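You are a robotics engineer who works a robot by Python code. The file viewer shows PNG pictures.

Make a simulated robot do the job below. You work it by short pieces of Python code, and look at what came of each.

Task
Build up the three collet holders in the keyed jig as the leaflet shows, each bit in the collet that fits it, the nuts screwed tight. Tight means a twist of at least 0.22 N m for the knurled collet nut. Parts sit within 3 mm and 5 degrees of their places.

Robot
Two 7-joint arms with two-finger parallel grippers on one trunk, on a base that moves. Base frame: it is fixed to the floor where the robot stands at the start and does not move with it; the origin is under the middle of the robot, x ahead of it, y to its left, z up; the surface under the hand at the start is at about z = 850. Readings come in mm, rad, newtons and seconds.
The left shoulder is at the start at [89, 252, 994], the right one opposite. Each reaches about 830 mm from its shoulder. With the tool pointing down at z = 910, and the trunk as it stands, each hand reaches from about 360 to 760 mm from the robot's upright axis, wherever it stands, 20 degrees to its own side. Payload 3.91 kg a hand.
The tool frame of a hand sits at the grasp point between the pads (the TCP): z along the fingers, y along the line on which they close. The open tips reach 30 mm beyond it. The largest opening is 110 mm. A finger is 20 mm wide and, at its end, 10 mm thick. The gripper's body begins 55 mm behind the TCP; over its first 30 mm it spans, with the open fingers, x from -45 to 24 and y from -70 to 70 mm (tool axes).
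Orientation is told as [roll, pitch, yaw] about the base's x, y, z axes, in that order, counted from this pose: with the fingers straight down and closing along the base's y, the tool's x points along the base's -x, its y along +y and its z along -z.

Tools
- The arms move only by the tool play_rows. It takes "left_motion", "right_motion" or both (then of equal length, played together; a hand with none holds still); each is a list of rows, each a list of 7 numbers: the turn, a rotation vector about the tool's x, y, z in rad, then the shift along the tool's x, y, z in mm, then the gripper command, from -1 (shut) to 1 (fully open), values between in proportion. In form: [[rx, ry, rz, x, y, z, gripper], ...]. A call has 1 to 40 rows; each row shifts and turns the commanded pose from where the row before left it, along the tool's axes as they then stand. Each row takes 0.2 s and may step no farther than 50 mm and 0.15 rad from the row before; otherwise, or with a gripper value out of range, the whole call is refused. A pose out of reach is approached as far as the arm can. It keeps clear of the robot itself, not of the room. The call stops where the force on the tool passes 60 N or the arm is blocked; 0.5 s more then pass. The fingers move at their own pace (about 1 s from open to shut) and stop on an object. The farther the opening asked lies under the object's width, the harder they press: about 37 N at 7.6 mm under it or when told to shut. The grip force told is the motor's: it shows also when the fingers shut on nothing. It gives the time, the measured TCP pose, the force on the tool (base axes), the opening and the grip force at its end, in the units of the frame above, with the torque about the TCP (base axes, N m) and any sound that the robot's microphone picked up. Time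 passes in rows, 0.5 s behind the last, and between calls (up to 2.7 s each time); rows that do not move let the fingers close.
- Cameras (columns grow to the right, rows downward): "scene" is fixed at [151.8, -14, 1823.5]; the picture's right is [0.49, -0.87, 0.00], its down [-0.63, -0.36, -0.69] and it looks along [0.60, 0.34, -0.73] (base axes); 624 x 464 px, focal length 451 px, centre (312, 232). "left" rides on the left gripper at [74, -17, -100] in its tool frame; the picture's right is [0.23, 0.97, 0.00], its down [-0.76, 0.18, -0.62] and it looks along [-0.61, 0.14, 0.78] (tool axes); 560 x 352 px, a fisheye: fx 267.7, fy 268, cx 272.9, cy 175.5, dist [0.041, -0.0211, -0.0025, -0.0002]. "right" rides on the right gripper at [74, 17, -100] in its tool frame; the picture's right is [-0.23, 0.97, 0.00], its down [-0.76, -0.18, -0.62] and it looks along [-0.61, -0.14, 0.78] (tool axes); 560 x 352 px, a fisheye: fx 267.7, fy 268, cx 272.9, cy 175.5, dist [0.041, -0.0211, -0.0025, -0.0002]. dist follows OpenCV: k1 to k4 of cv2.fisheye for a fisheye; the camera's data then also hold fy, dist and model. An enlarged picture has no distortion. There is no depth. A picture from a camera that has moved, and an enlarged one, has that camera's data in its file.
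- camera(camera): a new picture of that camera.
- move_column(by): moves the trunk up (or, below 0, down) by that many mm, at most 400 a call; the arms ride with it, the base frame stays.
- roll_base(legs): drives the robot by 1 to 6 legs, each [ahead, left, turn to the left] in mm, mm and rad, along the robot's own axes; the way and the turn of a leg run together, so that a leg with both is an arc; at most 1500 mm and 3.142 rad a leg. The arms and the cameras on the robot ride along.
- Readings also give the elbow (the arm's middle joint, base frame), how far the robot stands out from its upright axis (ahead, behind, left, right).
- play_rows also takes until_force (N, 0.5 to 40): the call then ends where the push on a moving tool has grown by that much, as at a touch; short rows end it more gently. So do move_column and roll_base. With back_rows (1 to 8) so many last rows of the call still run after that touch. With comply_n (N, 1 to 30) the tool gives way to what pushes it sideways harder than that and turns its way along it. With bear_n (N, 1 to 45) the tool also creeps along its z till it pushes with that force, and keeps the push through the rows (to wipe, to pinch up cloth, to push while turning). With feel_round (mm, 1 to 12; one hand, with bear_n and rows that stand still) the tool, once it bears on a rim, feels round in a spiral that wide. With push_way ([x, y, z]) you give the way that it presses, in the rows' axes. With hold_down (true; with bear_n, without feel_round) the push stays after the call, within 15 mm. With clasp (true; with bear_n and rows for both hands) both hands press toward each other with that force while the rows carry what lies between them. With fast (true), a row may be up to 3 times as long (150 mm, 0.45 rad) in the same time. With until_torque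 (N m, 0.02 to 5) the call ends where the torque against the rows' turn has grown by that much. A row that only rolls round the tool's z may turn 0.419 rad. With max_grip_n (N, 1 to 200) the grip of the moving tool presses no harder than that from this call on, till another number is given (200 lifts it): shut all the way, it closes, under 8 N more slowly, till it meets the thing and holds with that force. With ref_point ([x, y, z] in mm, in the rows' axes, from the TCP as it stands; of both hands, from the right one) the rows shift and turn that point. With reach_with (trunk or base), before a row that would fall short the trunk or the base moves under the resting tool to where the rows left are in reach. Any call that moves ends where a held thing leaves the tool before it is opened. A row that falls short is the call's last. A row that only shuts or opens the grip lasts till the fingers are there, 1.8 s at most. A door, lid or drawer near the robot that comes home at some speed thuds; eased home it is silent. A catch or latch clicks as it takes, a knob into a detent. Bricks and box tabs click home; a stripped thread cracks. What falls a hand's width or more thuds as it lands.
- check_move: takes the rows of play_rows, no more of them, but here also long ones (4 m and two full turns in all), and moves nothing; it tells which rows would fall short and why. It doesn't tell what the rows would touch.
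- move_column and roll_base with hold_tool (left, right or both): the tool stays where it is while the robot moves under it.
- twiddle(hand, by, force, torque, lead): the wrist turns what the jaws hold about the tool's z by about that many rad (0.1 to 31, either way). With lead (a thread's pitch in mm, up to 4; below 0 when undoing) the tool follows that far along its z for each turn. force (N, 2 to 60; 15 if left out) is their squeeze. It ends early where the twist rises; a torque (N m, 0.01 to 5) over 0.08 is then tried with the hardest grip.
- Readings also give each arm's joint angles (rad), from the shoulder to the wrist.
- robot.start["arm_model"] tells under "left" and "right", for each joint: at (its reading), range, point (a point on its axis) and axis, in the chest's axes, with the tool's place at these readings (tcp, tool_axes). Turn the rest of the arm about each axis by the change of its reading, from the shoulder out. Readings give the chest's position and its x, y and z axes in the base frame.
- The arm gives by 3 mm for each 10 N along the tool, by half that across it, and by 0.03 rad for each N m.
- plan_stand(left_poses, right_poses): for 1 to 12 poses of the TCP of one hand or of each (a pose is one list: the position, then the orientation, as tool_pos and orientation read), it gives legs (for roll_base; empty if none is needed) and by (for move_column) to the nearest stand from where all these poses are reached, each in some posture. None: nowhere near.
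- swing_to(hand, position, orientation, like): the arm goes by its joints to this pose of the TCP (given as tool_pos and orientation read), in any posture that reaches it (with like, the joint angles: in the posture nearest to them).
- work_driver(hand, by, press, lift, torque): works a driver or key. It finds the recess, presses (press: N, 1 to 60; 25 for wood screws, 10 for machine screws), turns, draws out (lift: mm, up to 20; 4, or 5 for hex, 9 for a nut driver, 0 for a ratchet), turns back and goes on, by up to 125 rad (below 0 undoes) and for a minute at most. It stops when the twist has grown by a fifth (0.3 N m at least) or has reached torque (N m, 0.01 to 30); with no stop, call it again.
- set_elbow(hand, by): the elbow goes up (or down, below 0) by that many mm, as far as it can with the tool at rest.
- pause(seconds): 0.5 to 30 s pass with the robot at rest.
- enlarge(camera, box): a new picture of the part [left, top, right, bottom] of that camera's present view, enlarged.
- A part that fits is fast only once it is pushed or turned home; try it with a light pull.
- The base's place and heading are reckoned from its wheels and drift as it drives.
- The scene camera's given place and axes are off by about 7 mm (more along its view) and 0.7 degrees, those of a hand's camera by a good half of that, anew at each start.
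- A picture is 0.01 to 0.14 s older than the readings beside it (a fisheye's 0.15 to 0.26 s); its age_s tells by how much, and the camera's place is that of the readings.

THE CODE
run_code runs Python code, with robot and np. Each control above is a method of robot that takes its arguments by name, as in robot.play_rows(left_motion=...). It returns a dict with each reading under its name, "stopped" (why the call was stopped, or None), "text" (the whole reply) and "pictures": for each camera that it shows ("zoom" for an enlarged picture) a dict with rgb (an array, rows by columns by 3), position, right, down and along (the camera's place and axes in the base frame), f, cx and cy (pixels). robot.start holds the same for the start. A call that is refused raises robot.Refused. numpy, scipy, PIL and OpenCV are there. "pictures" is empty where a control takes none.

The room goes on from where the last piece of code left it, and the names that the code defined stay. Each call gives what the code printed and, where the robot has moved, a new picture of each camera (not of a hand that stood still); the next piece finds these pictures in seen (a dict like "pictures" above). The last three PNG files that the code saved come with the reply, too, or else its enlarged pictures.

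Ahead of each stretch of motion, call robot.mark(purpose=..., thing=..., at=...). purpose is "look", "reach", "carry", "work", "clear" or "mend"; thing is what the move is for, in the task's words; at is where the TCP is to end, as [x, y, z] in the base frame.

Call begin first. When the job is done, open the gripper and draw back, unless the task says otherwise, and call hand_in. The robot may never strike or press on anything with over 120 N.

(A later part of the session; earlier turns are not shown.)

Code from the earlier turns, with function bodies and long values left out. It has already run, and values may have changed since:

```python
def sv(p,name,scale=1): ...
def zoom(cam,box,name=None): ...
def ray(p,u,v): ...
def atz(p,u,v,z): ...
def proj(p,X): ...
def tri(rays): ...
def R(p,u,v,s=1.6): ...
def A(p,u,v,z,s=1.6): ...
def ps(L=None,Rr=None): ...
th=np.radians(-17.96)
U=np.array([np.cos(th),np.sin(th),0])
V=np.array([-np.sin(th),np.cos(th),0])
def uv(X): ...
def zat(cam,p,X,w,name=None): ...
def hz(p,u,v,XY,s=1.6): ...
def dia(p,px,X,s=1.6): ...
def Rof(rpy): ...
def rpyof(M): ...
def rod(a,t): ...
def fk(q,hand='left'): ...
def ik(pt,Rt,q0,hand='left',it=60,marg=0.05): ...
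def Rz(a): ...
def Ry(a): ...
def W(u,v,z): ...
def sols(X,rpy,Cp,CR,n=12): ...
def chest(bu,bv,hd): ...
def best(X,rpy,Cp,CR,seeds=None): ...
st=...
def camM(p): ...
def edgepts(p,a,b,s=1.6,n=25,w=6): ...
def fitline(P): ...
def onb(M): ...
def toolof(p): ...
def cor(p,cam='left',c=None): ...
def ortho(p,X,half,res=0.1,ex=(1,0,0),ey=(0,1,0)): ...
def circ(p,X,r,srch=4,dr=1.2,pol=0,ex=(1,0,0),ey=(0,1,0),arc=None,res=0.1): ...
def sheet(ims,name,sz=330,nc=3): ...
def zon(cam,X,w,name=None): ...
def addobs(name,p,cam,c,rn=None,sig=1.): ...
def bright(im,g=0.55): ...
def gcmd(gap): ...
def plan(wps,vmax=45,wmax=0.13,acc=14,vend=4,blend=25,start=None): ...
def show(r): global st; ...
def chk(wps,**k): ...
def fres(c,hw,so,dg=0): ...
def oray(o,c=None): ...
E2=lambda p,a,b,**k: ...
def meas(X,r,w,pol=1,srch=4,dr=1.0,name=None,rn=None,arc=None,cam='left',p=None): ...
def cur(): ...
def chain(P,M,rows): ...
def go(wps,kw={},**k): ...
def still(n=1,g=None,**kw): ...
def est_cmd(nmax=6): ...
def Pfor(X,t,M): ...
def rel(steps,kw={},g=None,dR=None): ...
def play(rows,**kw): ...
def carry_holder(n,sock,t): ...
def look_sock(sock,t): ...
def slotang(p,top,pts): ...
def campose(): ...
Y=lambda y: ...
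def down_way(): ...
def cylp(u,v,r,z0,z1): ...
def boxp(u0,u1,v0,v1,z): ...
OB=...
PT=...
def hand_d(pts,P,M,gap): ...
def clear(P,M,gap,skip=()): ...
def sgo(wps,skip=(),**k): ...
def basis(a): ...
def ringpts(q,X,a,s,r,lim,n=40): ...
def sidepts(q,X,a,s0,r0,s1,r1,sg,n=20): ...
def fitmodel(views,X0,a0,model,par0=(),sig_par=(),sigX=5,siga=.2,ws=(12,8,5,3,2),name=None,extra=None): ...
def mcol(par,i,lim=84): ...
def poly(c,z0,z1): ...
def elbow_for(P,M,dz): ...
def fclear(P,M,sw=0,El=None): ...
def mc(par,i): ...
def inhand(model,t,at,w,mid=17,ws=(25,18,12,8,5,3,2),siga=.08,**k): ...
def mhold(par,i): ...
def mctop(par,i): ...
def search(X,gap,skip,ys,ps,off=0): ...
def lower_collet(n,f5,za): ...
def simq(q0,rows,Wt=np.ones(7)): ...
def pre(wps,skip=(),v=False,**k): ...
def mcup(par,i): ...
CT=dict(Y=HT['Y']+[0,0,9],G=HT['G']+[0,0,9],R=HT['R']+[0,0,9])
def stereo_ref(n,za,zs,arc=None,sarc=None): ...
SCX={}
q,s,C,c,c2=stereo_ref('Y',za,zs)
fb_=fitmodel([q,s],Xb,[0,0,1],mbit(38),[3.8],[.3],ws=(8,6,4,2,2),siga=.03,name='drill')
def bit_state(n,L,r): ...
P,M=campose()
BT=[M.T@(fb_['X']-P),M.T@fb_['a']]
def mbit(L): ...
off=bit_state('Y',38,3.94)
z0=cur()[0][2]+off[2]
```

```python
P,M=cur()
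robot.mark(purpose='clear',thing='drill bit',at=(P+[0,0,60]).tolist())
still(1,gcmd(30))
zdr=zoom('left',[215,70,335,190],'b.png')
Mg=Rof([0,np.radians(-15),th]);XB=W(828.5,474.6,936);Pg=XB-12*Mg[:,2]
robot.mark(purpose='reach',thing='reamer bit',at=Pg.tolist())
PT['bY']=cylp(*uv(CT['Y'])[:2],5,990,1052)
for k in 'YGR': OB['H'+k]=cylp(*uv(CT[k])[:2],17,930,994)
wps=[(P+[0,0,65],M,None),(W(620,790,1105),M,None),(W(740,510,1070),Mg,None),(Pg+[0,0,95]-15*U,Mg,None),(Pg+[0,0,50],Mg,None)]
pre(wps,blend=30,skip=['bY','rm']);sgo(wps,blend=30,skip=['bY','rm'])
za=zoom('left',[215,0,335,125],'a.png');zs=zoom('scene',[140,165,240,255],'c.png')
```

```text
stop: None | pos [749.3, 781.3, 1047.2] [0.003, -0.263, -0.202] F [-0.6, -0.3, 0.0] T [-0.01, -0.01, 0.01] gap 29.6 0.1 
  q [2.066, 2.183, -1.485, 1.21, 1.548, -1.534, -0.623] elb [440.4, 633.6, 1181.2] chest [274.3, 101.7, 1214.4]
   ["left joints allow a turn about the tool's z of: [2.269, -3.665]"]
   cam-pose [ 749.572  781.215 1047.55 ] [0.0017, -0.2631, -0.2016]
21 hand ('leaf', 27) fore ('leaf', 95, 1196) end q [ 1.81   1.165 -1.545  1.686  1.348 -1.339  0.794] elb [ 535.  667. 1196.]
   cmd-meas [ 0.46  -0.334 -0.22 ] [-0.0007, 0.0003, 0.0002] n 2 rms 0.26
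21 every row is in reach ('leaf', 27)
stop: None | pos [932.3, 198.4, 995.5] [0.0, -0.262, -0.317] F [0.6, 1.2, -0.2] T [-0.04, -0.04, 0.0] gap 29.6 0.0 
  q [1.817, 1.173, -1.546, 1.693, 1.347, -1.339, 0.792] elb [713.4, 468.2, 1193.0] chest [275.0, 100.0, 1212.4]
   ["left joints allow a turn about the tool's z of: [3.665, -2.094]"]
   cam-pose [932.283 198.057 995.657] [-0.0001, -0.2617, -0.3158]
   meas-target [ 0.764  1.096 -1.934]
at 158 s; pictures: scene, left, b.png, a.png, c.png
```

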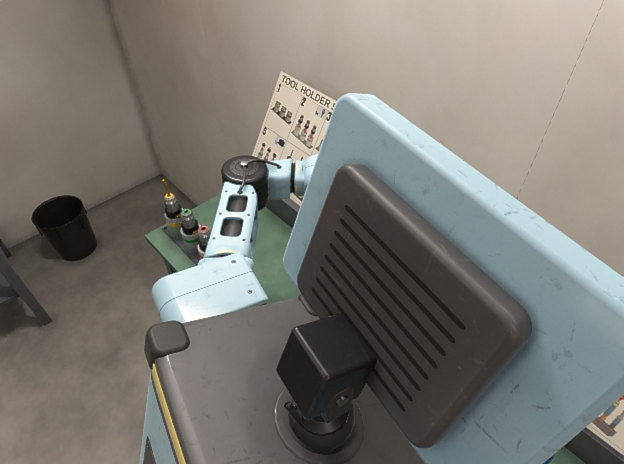

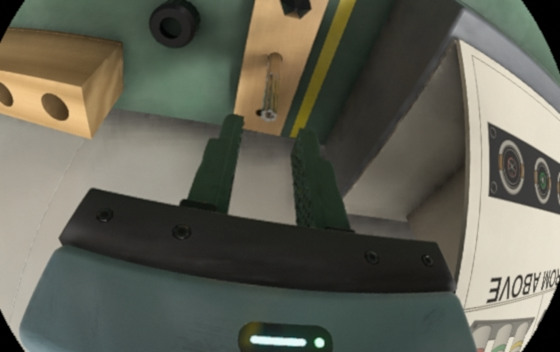

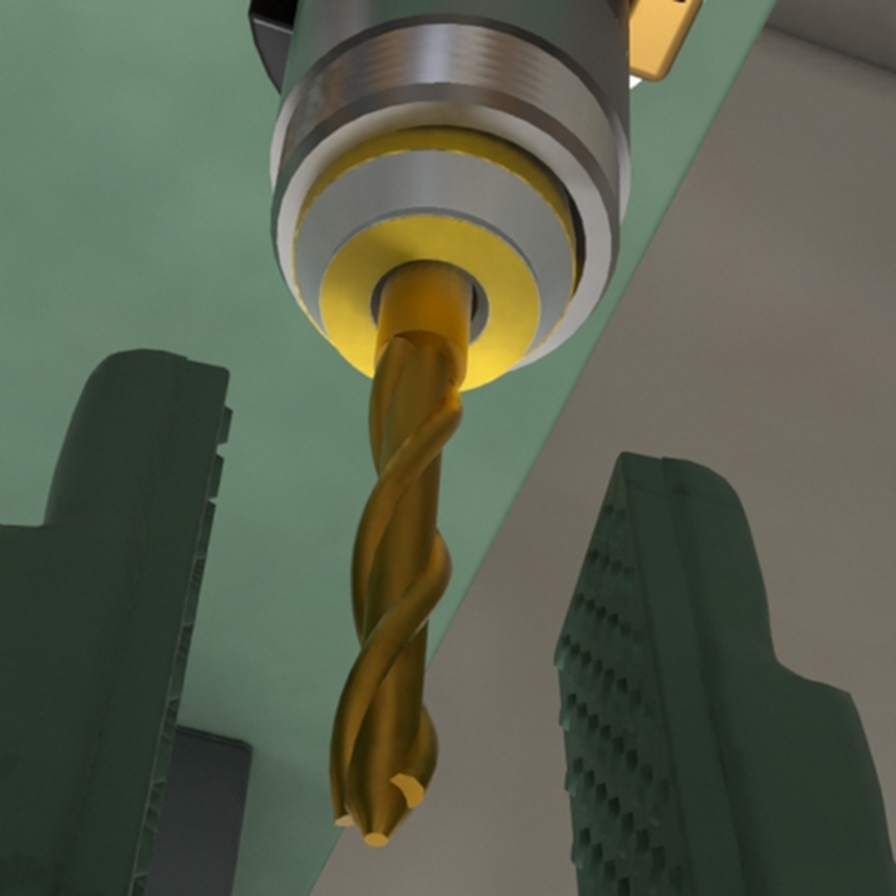

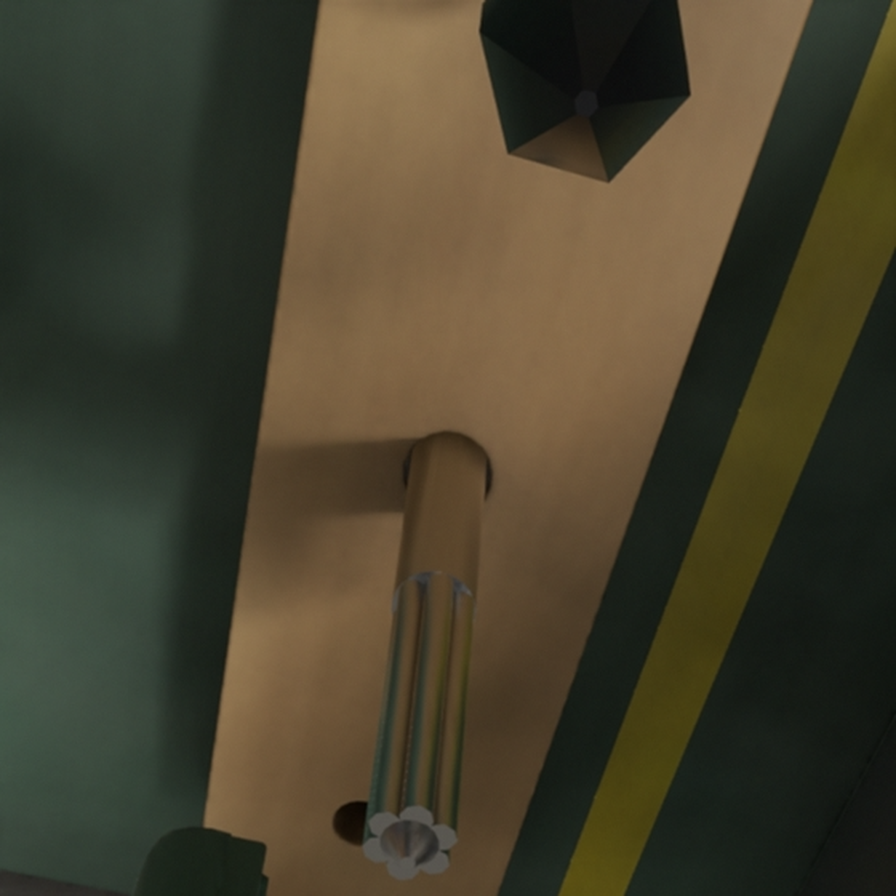

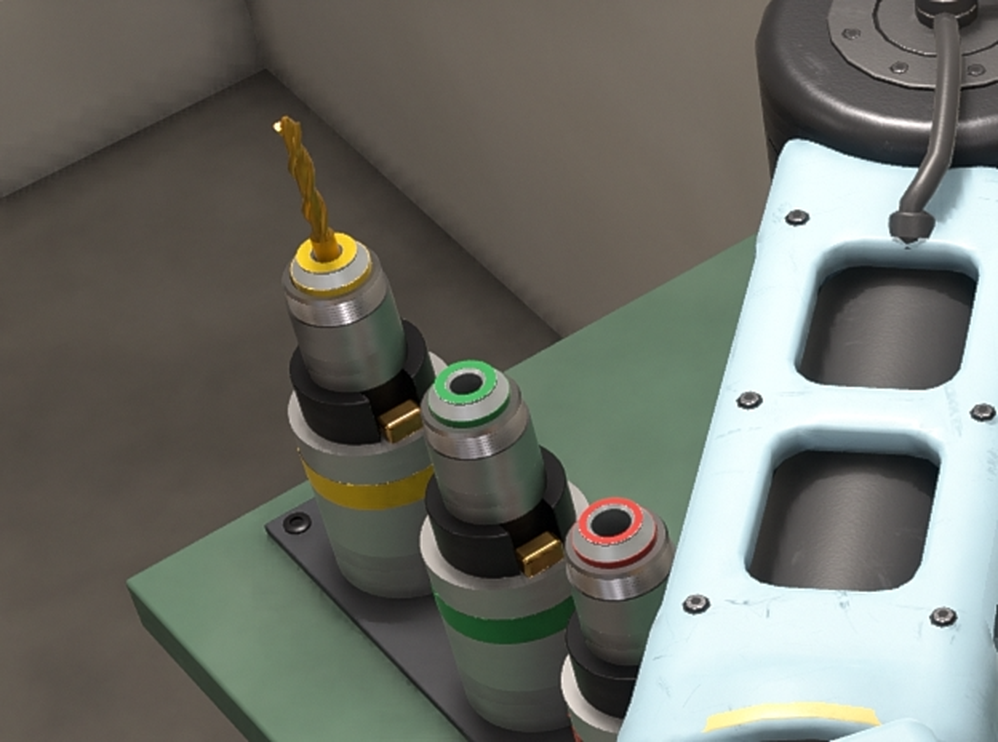

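```python
print('drill top',hz(zs,287,118,SCX['Y']))
q=cor(za);B_=A(q,448,474,880.2);T2=A(q,409,843,952.8);print(uv(B_),uv(T2),'cs',uv(A(q,586,103,930.5)))
hexp=np.array([uv(A(q,*p,917)) for p in [(479,34),(508,153),(609,183),(691,95)]]);print(hexp)
XB=np.array([*((B_+T2)/2)[:2],936]);P,M=campose();Pg=XB-12*M[:,2]
go([(Pg+[0,0,30],None,None),(Pg,None,None)],start=campose(),vmax=18,blend=10)
za=zoom('left',[215,70,335,190],'a.png');q=cor(za);P,M=campose()
fr=fitmodel([q],np.array([*XB[:2],880.2]),[0,0,1],lambda p,i:[('r',0,5.7,110),('s',4,4.95,28,4.95,1),('s',4,4.95,28,4.95,-1),('s',36,5.1,70,5.1,1),('s',36,5.1,70,5.1,-1)],ws=(14,10,6,4,2),siga=.003,name='reamer',extra=lambda X,a,p:[(X[2]-880.2)/.1]);sv(fr['vis'],'a.png',1.4)
d=M.T@(fr['X']+[0,0,56]-P)-[0,0,12];print(d)
zcs=zoom('left',[260,0,350,70],'b.png')
```

```text
drill top (np.float64(1050.8), np.float64(1.7))
[829.928 473.949 880.2  ] [830.429 473.948 952.8  ] cs [770.306 474.671 930.5  ]
[[771.685 465.488 917.   ]
 [779.829 470.189 917.   ]
 [779.999 479.804 917.   ]
 [771.72  484.707 917.   ]]
stop: None | pos [934.5, 196.8, 947.2] [0.0, -0.262, -0.317] F [-0.3, 0.2, -0.1] T [0.01, 0.01, 0.01] gap 29.6 0.1 
  q [1.724, 1.148, -1.567, 1.658, 1.295, -1.237, 0.806] elb [715.9, 462.6, 1178.2] chest [275.0, 100.0, 1212.4]
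   ["left joints allow a turn about the tool's z of: [3.84, -2.094]"]
   cam-pose [934.345 196.658 947.691] [-0.0006, -0.2621, -0.3162]
   meas-target [1.425 0.83  0.098]
reamer X [934.232 196.037 880.199] axis [-0.0006, -0.0062, 1.0] par [] med 0.25 sd [0.08  0.038 0.1   0.003 0.002]
[ 2.925 -0.428 -0.378]
at 159 s; pictures: scene, left, a.png, b.png
```

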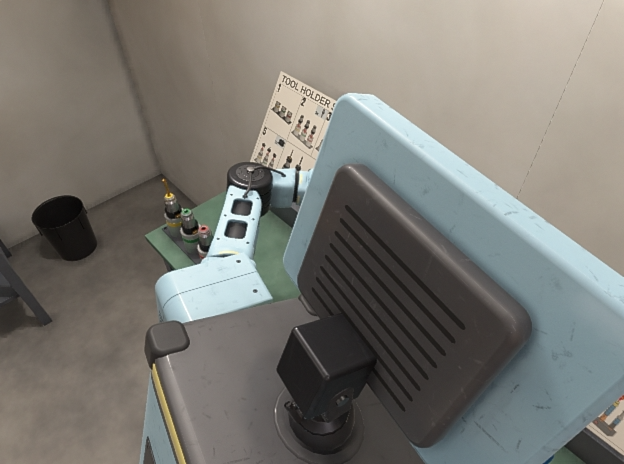

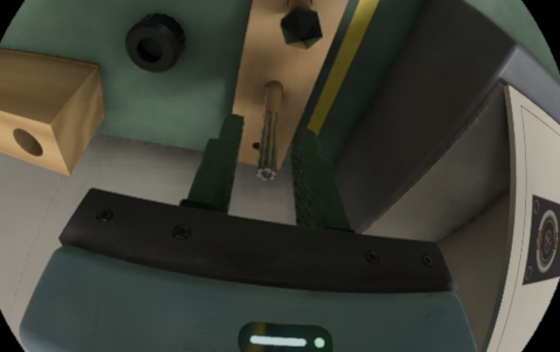

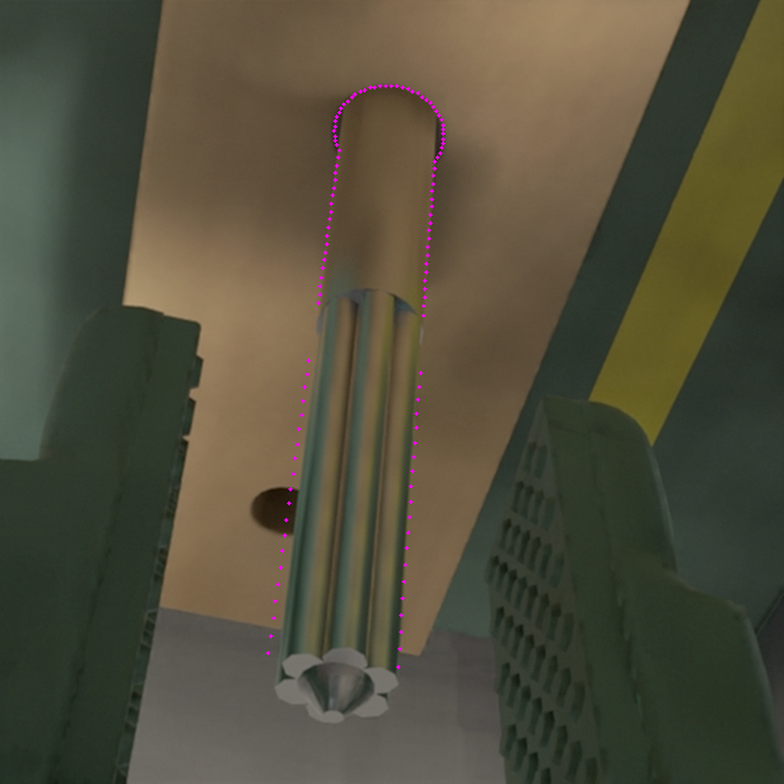

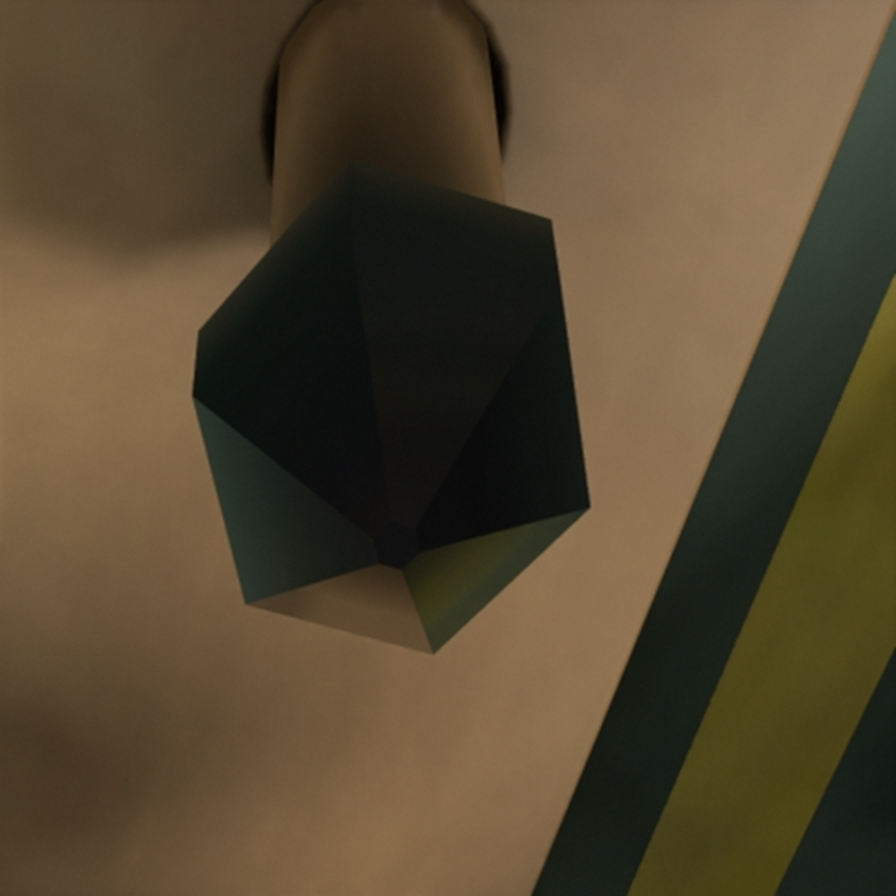

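```python
play([[0,0,0,2.0,-0.2,0,gcmd(20)],[0,0,0,0,0,0,-1.]])
assert 7.5<st['left_finger_gap']<11
PT.pop('rm')
P,M=campose();pit=rpyof(M)[1];tb=M.T@(np.array([*fr['X'][:2],856])-P);tb[1]=0;print(tb);P,M=cur()
Mj=Rof([0,pit,-0.2]);E=Pfor(CT['G']+[0,0,9],tb,Mj)
robot.mark(purpose='carry',thing='reamer bit',at=(E-[0,0,43]).tolist())
wps=[(P+[0,0,60],M,None),(P+[0,0,130]-12*U,M,None),(W(740,500,1120),M,None),(W(620,720,1130),Mj,None),(E+[0,0,32]+25*U-20*V,Mj,None),(E+[0,0,20],Mj,None),(E,Mj,None)]
pre(wps,blend=30,acc=9);sgo(wps,blend=30,acc=9)
za=zoom('left',[235,45,315,125],'a.png');zs=zon('scene',SCX['G']+[0,0,20],80,'c.png')
```

```text
stop: None | pos [932.8, 197.5, 946.5] [0.0, -0.264, -0.317] F [-0.2, 0.7, 0.1] T [0.01, -0.04, -0.04] gap 9.0 36.8 
  q [1.723, 1.152, -1.566, 1.665, 1.293, -1.239, 0.81] elb [715.7, 464.5, 1178.4] chest [275.0, 100.0, 1212.4]
   ["left joints allow a turn about the tool's z of: [3.84, -2.094]"]
   cam-pose [933.116 197.566 946.57 ] [-0.0003, -0.2639, -0.3157]
[22.419  0.    87.832]
22 hand ('leaf', 26) fore ('leaf', 78, 1180) end q [ 2.121  2.3   -1.359  1.622  1.522 -1.707 -0.337] elb [ 186.  727. 1168.]
   cmd-meas [-1.303 -0.924  0.655] [0.0029, 0.0016, 0.0039] n 5 rms 0.65
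22 every row is in reach ('leaf', 26)
stop: None | pos [728.7, 699.9, 1094.2] [-0.003, -0.259, -0.2] F [-0.9, -0.1, -0.5] T [0.01, 0.03, -0.01] gap 9.0 36.9 
  q [2.04, 2.309, -1.367, 1.618, 1.573, -1.644, -0.337] elb [396.5, 639.4, 1186.8] chest [273.4, 100.5, 1213.6]
   ["left joints allow a turn about the tool's z of: [2.618, -3.316]"]
   cam-pose [ 728.36   700.168 1094.285] [-0.0031, -0.2587, -0.2005]
   meas-target [ 0.09  -1.381  0.445]
at 165 s; pictures: scene, left, a.png, c.png
```

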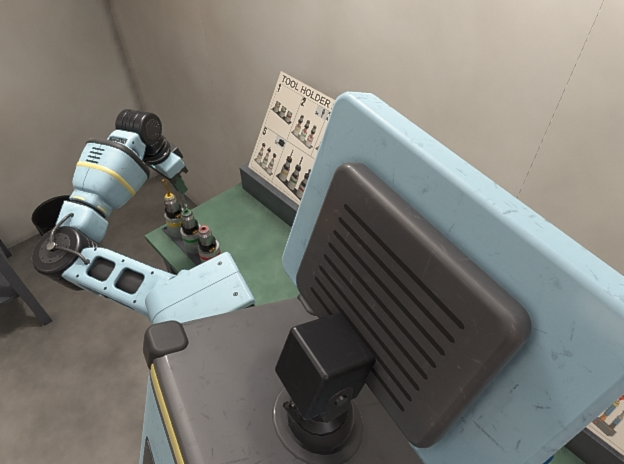

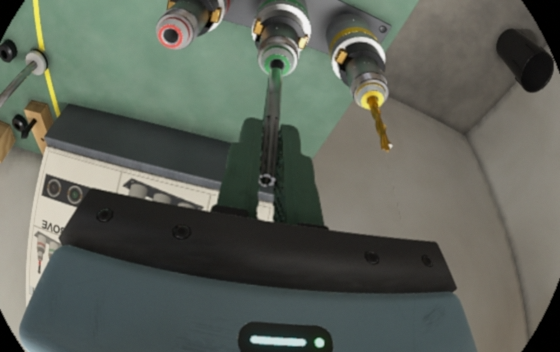

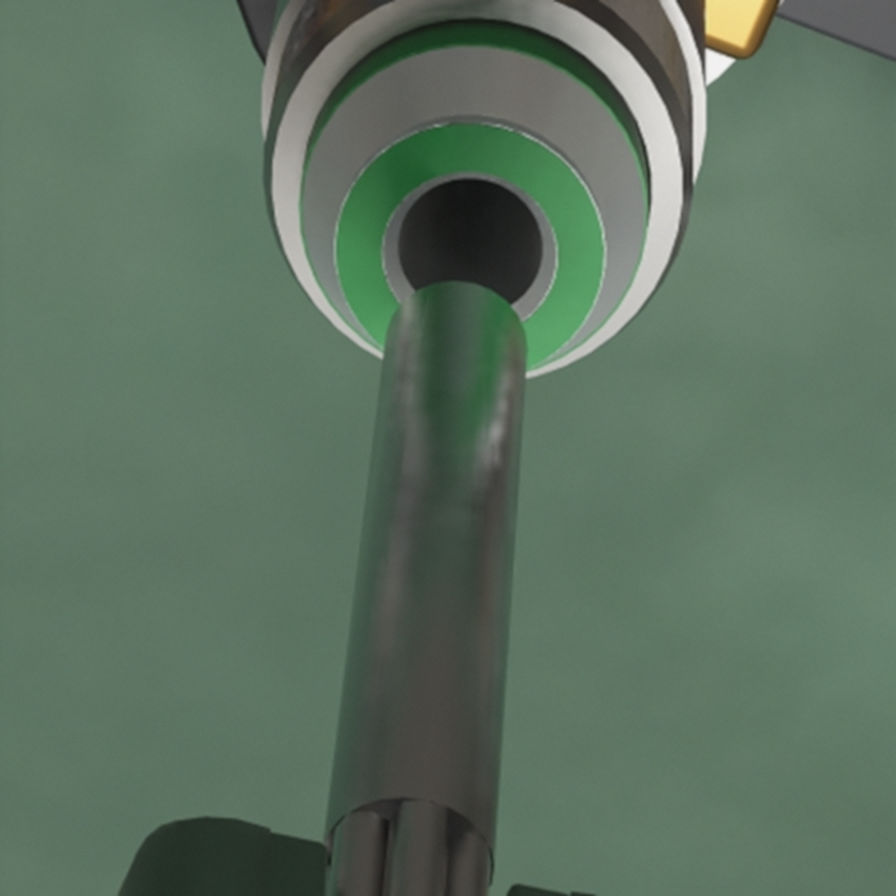

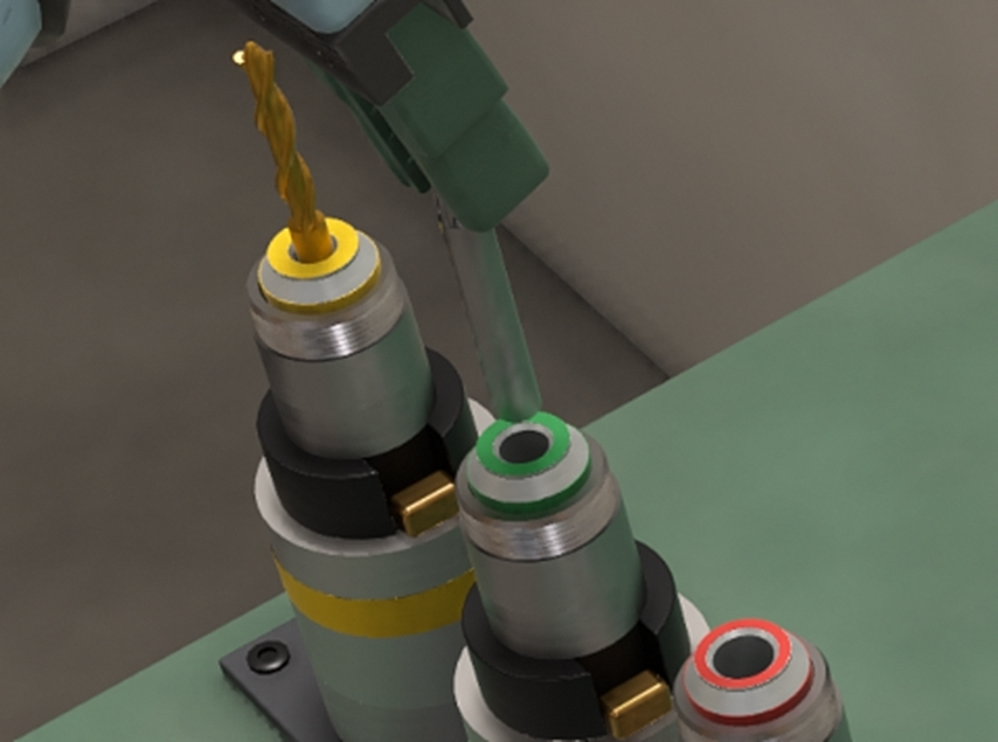

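```python
yw=np.degrees(-0.2)+190
q,s,C,c,c2=stereo_ref('G',za,zs,arc=np.radians([yw-140,yw+140]),sarc=np.radians([232-140,232+140]))
Xb,e=tri([R(q,456,348),R(s,518,405)]);print(Xb,e,C-Xb)
fb_=fitmodel([q,s],Xb,[0,0,1],mbit(44),[4.95],[.03],ws=(6,4,2,2),siga=.02,name='reamer');print('offset',C-fb_['X'])
sheet(fb_['viss']+[c,c2],'a.png',sz=500,nc=2)
P,M=campose();BT=[M.T@(fb_['X']-P),M.T@fb_['a']];off=C-fb_['X'];print(BT)
```

```text
None X [729.219 699.955 994.2  ] r 9.637 mad 0.023 byR [730.095 699.899 992.643] tool [23.92   0.211 98.898]
[ 731.13   699.535 1003.368] [np.float64(0.17092936354988678), np.float64(0.17092936355010685)] [ -1.035   0.364 -10.725]
reamer X [ 731.244  699.506 1002.72 ] axis [0.0032, 0.0028, 1.0] par [5.018] med 0.14 sd [0.216 0.033 0.351 0.007 0.004]
offset [ -1.149   0.393 -10.077]
[array([20.181,  0.024, 89.464]), array([-0.258,  0.   , -0.966])]
at 165 s; pictures: a.png
```

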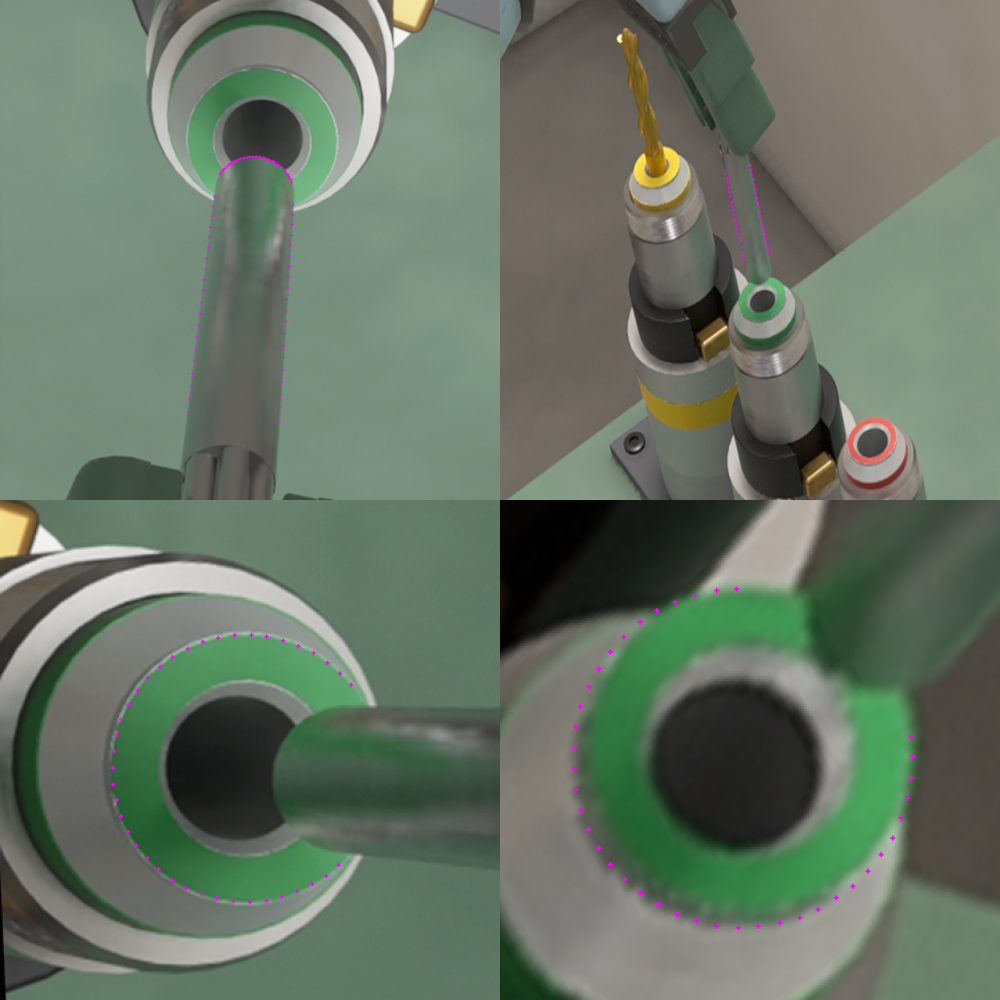

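```python
rel([(-0.6,0.1,-3),(-0.3,0,-3),(0,0,-1.7)])
off=bit_state('G',44,5.0)
def feed(off):
    z0=cur()[0][2]+off[2];print('TCP z at mouth',z0)
    rel([(off[0],off[1],-0.4),(0,0,-1.2),(0,0,-1.5),(0,0,-2)]+[(0,0,-4)]*7+[(0,0,-2)]*6,kw=dict(until_force=6))
    print('depth',z0-cur()[0][2]);return z0
if np.hypot(*off[:2])<1.8:
    z0=feed(off)
za=zoom('left',[215,50,335,170],'b.png');zs=zon('scene',SCX['G']+[0,0,20],80,'c.png')
```

```text
stop: None | pos [728.0, 702.2, 1086.6] [-0.003, -0.26, -0.202] F [-0.2, -0.3, -0.2] T [0.0, 0.01, 0.01] gap 9.0 36.7 
  q [2.065, 2.311, -1.389, 1.62, 1.555, -1.642, -0.342] elb [396.3, 635.2, 1179.6] chest [273.8, 100.9, 1213.8]
   ["left joints allow a turn about the tool's z of: [2.618, -3.316]"]
   cam-pose [ 727.847  701.927 1086.929] [-0.0019, -0.2594, -0.2017]
None X [729.107 700.277 994.2  ] r 9.643 mad 0.023 byR [729.931 700.219 992.797] tool [21.779 -0.892 91.95 ]
bit X [730.91  700.953 995.764] axis [0.0029, 0.0009, 1.0] par [5.031] med 0.13 sd [0.183 0.029 0.3   0.006 0.003]
offset [-0.979 -0.734 -2.967] by hand cam only [-1.074 -0.718 -2.811]
TCP z at mouth 1083.9614336800673
stop: stopped in row 14 (left hand): the force on the tool changed by as much as was asked; the commanded pose now lies on the row's line, as far along as the tool got | pos [726.6, 700.1, 1050.4] [0.003, -0.261, -0.203] F [0.2, -0.6, 1.0] T [0.01, 0.03, -0.03] gap 9.0 36.7 
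  q [2.093, 2.346, -1.494, 1.648, 1.532, -1.553, -0.351] elb [386.0, 634.9, 1168.6] chest [273.7, 100.8, 1213.8]
   ["left joints allow a turn about the tool's z of: [2.618, -3.316]", "stopped in row 14 (left hand): the force on the tool changed by as much as was asked; the commanded pose now lies on the row's line, as far along as the tool got"]
   cam-pose [ 726.304  700.373 1051.643] [0.0024, -0.2624, -0.2031]
depth 32.31849871251734
at 169 s; pictures: scene, left, a.png, b.png, c.png
```

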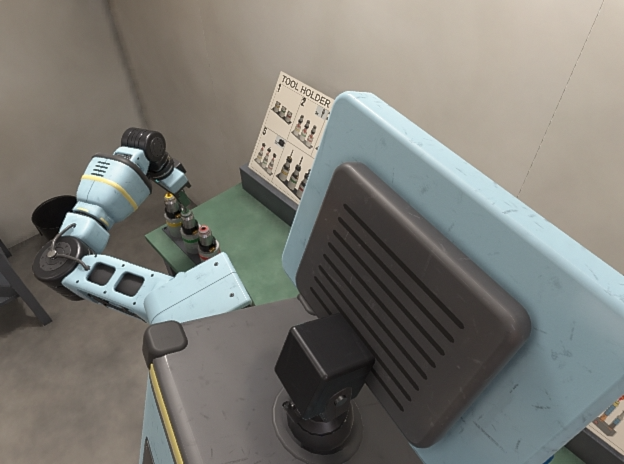

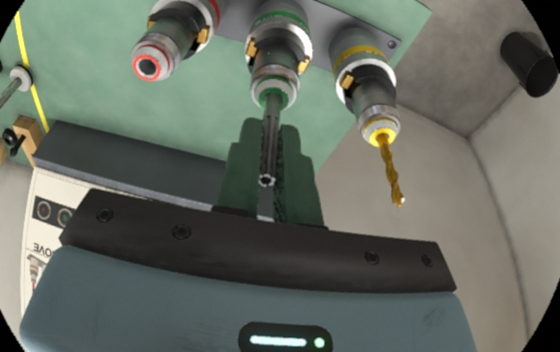

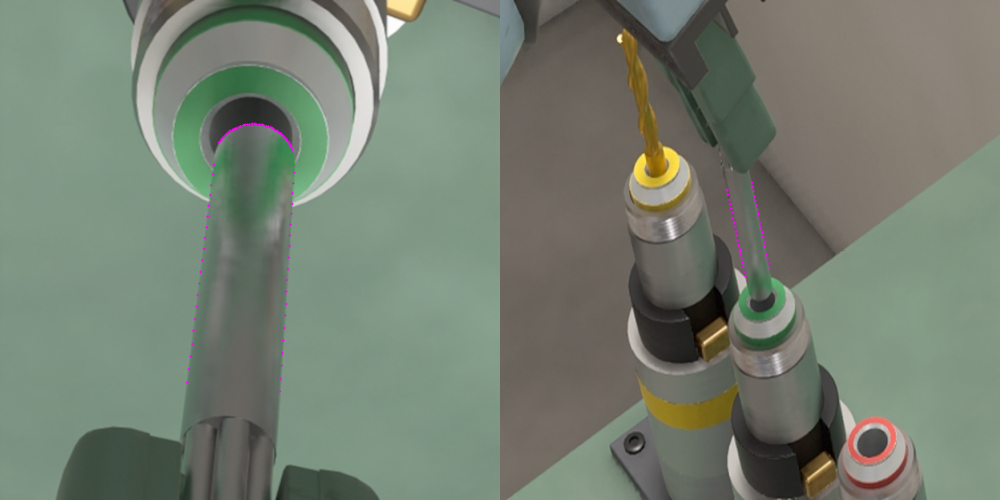

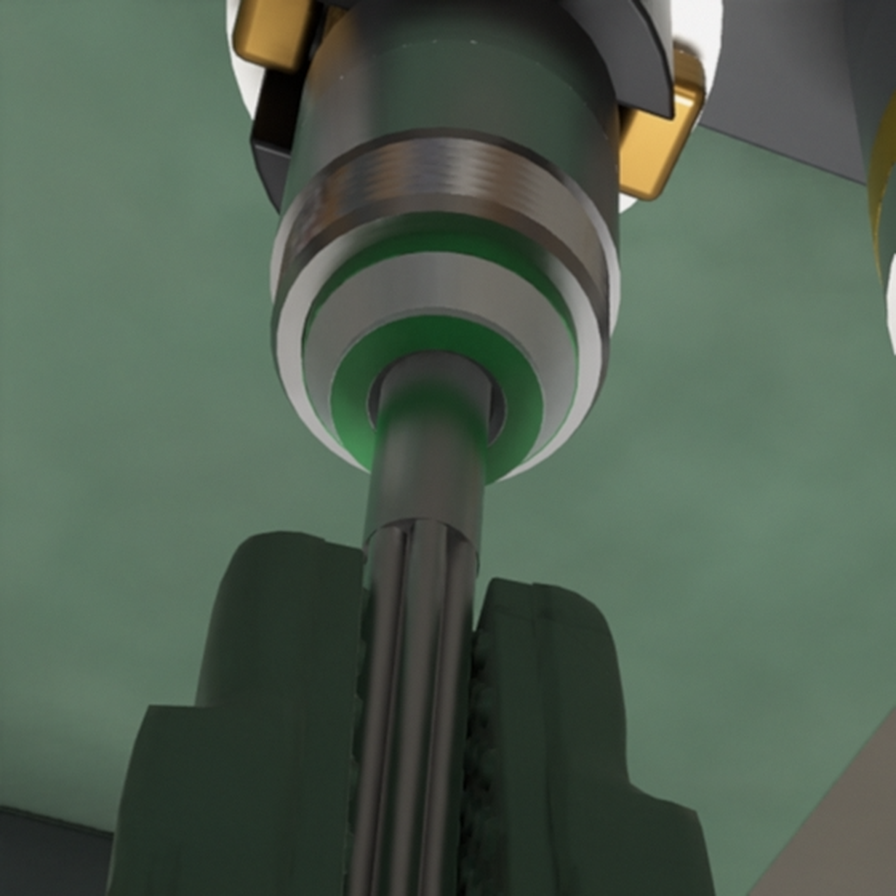

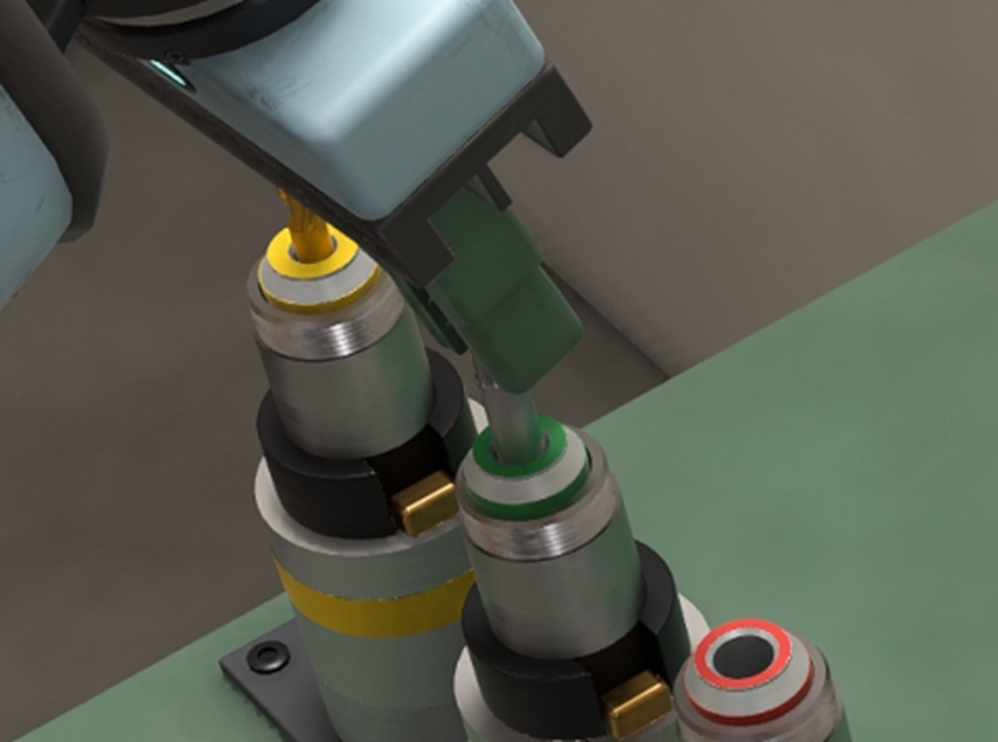

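```python
q=cor(zcs);Bc=A(q,386,110,880.2);print(uv(Bc),'tip',hz(q,397,547,Bc),'hex top',hz(q,391,452,Bc))
zh_=hz(q,391,452,Bc)[0];v1=A(q,192,397,zh_);v2=A(q,590,507,zh_);print(uv(v1),uv(v2),'hex bottom',hz(q,198,330,v1))
P,M=cur()
robot.mark(purpose='clear',thing='reamer bit',at=(P+[0,0,60]).tolist())
still(1,gcmd(34))
Mg=Rof([0,np.radians(-12),th+np.radians(30)]);XB=np.array([*Bc[:2],zh_-1.5]);Pg=XB-19*Mg[:,2]
robot.mark(purpose='reach',thing='countersink bit',at=Pg.tolist())
PT['bG']=cylp(*uv(CT['G'])[:2],5,990,1062)
wps=[(P+[0,0,68],M,None),(W(620,740,1110),M,None),(W(735,510,1060),Mg,None),(Pg+[0,0,95]-8*U,Mg,None),(Pg+[0,0,48],Mg,None)]
print(clear(Pg,Mg,34,['cs']),fclear(Pg,Mg,0))
pre(wps,blend=30,skip=['bG','cs']);sgo(wps,blend=30,skip=['bG','cs'])
za=zoom('left',[225,30,325,130],'a.png');zs=zoom('scene',[140,165,240,255],'c.png')
```

```text
[768.5   475.095 880.2  ] tip (np.float64(932.1), np.float64(0.0)) hex top (np.float64(923.1), np.float64(0.2))
[768.477 465.98  923.1  ] [768.631 484.122 923.1  ] hex bottom (np.float64(916.0), np.float64(0.0))
stop: None | pos [726.6, 700.1, 1050.4] [0.003, -0.261, -0.203] F [-0.5, 0.2, 0.2] T [0.0, -0.03, 0.03] gap 33.9 0.0 
  q [2.093, 2.346, -1.494, 1.648, 1.532, -1.553, -0.349] elb [386.0, 634.9, 1168.6] chest [273.8, 100.9, 1213.8]
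   ["left joints allow a turn about the tool's z of: [2.618, -3.316]"]
   cam-pose [ 726.304  700.367 1051.643] [0.0024, -0.2624, -0.2032]
[('bitblk', 29), ('leaf', 44)] ('rod', 76, 1163)
18 hand ('HG', 36) fore ('rod', 118, 1193) end q [ 1.785  1.222 -1.548  1.889  1.302 -1.484  1.457] elb [ 521.  679. 1193.]
   cmd-meas [-0.001  0.004 -0.001] [0.0, 0.0, 0.0] n 2 rms 0.00
18 every row is in reach ('HG', 36)
stop: None | pos [871.8, 215.3, 988.6] [-0.005, -0.21, 0.214] F [0.3, 0.1, -0.7] T [0.01, 0.03, 0.01] gap 33.9 0.0 
  q [1.758, 1.227, -1.52, 1.89, 1.3, -1.485, 1.454] elb [703.8, 484.7, 1194.2] chest [272.5, 101.9, 1216.1]
   ["left joints allow a turn about the tool's z of: [4.363, -1.571]"]
   cam-pose [872.516 215.722 989.858] [-0.0055, -0.21, 0.2147]
   meas-target [-1.17   1.571  1.673]
at 174 s; pictures: scene, left, a.png, c.png
```

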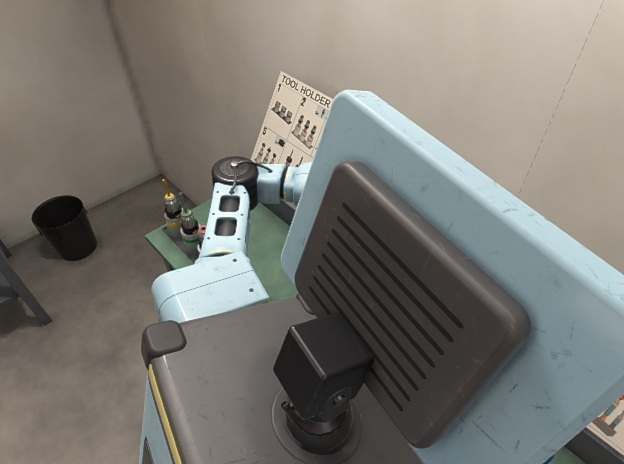

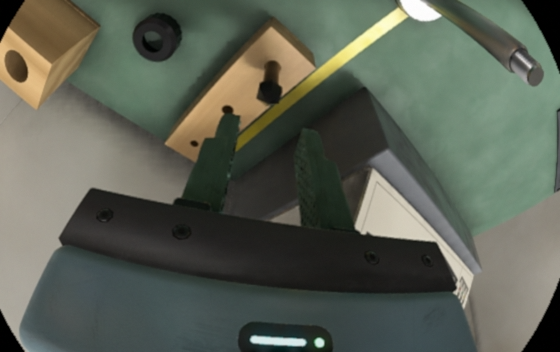

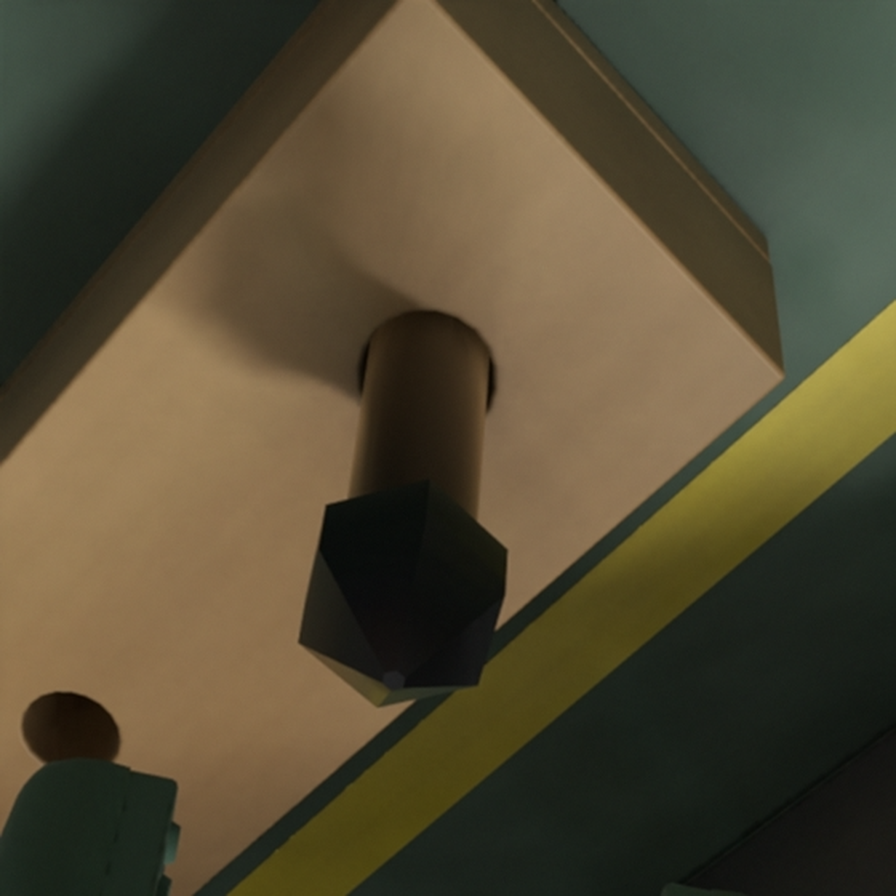

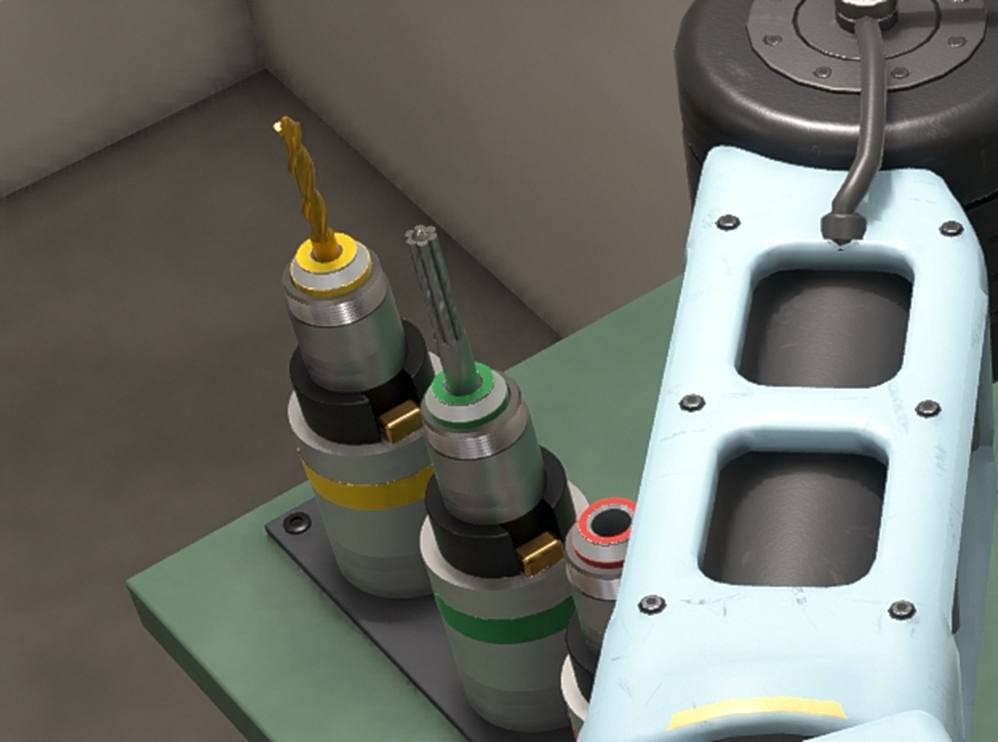

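```python
print('reamer top',hz(zs,421,229,SCX['G']))
q=cor(za);Bc=A(q,427,378,880.2);print(uv(Bc),hz(q,393,679,Bc))
XB=np.array([*Bc[:2],919.5]);P,M=campose();Mg=Rof([0,*rpyof(M)[1:]]);Pg=XB-18*Mg[:,2]
go([(Pg+[0,0,28],Mg,None),(Pg,None,None)],start=campose(),vmax=18,blend=10)
za=zoom('left',[225,65,325,165]);q=cor(za);P,M=campose()
fr=fitmodel([q],Bc,[0,0,1],lambda p,i:[('r',0,6.7,110),('s',4,6,24,6,1),('s',4,6,24,6,-1)],ws=(20,14,10,6,4,2),siga=.003,name='cs',extra=lambda X,a,p:[(X[2]-880.2)/.1]);sv(fr['vis'],'a.png',1.6)
d=M.T@(fr['X']+[0,0,39.3]-P)-[0,0,18];print(d)
```

```text
reamer top (np.float64(1059.3), np.float64(0.5))
[769.539 474.896 880.2  ] (np.float64(930.9), np.float64(0.0))
stop: None | pos [874.3, 211.5, 933.9] [0.004, -0.205, 0.212] F [0.3, -0.9, -0.7] T [-0.01, 0.01, 0.03] gap 33.9 0.0 
  q [1.656, 1.187, -1.552, 1.841, 1.227, -1.386, 1.473] elb [707.1, 475.9, 1176.0] chest [272.6, 102.0, 1216.1]
   ["left joints allow a turn about the tool's z of: [4.538, -1.571]"]
   cam-pose [875.034 211.193 934.232] [0.0041, -0.2052, 0.2116]
   meas-target [ 0.222 -2.472 -2.873]
cs X [876.923 213.473 880.185] axis [-0.0007, 0.0024, 1.0] par [] med 0.25 sd [0.075 0.049 0.1   0.003 0.003]
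[ 1.438  2.225 -2.888]
at 175 s; pictures: scene, left, a.png
```

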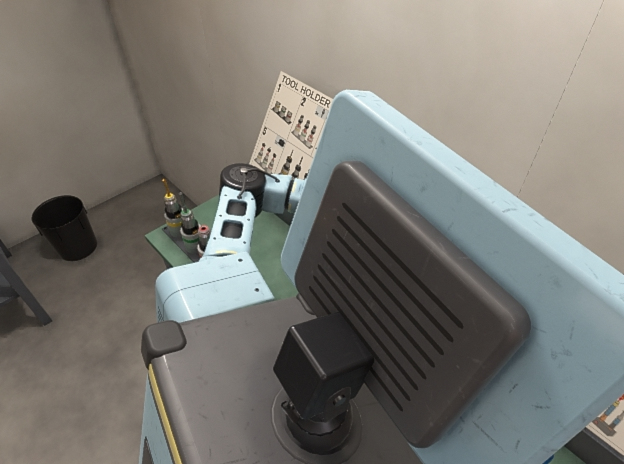

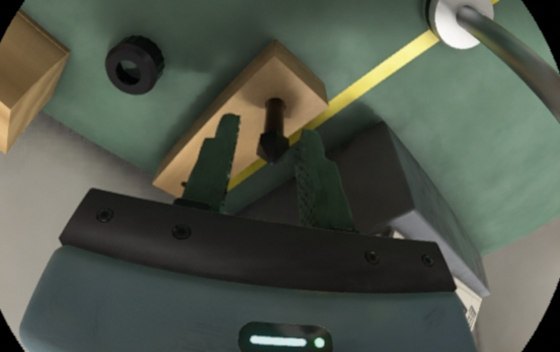

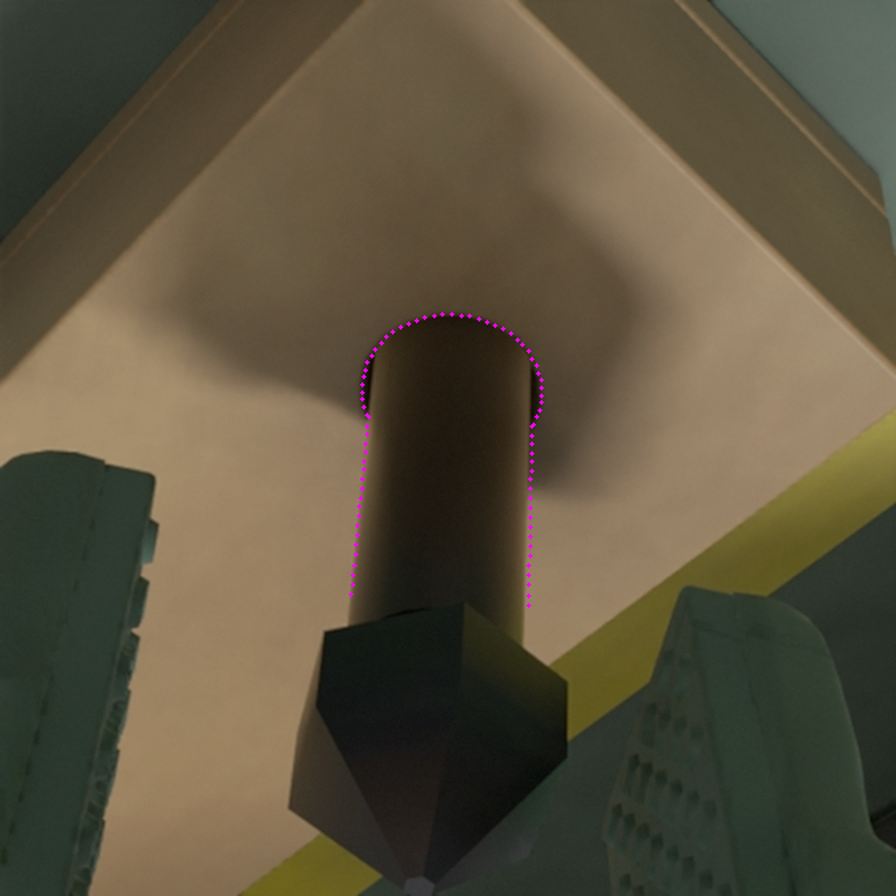

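```python
nB=meas(W(823,383,870),10.2,70,srch=6,name='nB',rn='nin')
play([[0,0,0,1.0,2.2,-1,gcmd(26)],[0,0,0,0,0,0,-1.]])
assert 13.5<st['left_finger_gap']<19
PT.pop('cs')
P,M=campose();pit=rpyof(M)[1];tb=M.T@(np.array([*fr['X'][:2],856])-P);tb[1]=0;print(tb);P,M=cur()
Mj=Rof([0,pit,-0.1]);E=Pfor(CT['R']+[0,0,9],tb,Mj)
robot.mark(purpose='carry',thing='countersink bit',at=(E-[0,0,43]).tolist())
wps=[(P+[0,0,60],M,None),(P+[0,0,140]-12*U,M,None),(W(700,580,1110),M,None),(W(620,710,1112),Mj,None),(E+[0,0,30]+25*U-15*V,Mj,None),(E+[0,0,20],Mj,None),(E,Mj,None)]
pre(wps,blend=30,acc=9);sgo(wps,blend=30,acc=9)
za=zoom('left',[235,45,315,125],'a.png');zs=zon('scene',SCX['R']+[0,0,20],80,'c.png')
```

```text
nB X [898.59  111.556 870.   ] r 10.118 mad 0.017 byR [899.512 111.03  868.768] tool [  11.185 -102.882   64.452]
stop: None | pos [874.6, 212.8, 936.8] [0.002, -0.205, 0.212] F [0.2, -0.4, -0.4] T [0.01, -0.03, 0.01] gap 17.3 36.8 
  q [1.656, 1.194, -1.55, 1.85, 1.227, -1.388, 1.473] elb [706.9, 477.4, 1177.4] chest [272.6, 102.0, 1216.1]
   ["left joints allow a turn about the tool's z of: [4.538, -1.571]"]
   cam-pose [874.832 212.947 936.961] [0.0027, -0.205, 0.2115]
[14.662  0.    79.807]
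20 hand ('bitblk', 32) fore ('rod', 82, 1178) end q [ 2.051  2.393 -1.403  1.969  1.561 -1.67   0.023] elb [ 154.  716. 1178.]
   cmd-meas [-1.217  0.779 -0.796] [0.0013, -0.0026, -0.0] n 5 rms 0.64
20 every row is in reach ('bitblk', 31)
stop: None | pos [701.9, 621.7, 1082.9] [-0.003, -0.206, -0.096] F [0.7, 0.1, -1.2] T [0.01, 0.01, -0.02] gap 17.3 36.9 
  q [2.03, 2.396, -1.4, 1.965, 1.576, -1.649, 0.023] elb [368.0, 634.2, 1185.1] chest [274.9, 101.0, 1214.4]
   ["left joints allow a turn about the tool's z of: [2.967, -2.967]"]
   cam-pose [ 702.119  621.924 1083.328] [-0.0021, -0.2061, -0.0967]
   meas-target [ 0.605  0.735 -0.993]
at 180 s; pictures: scene, left, a.png, c.png
```

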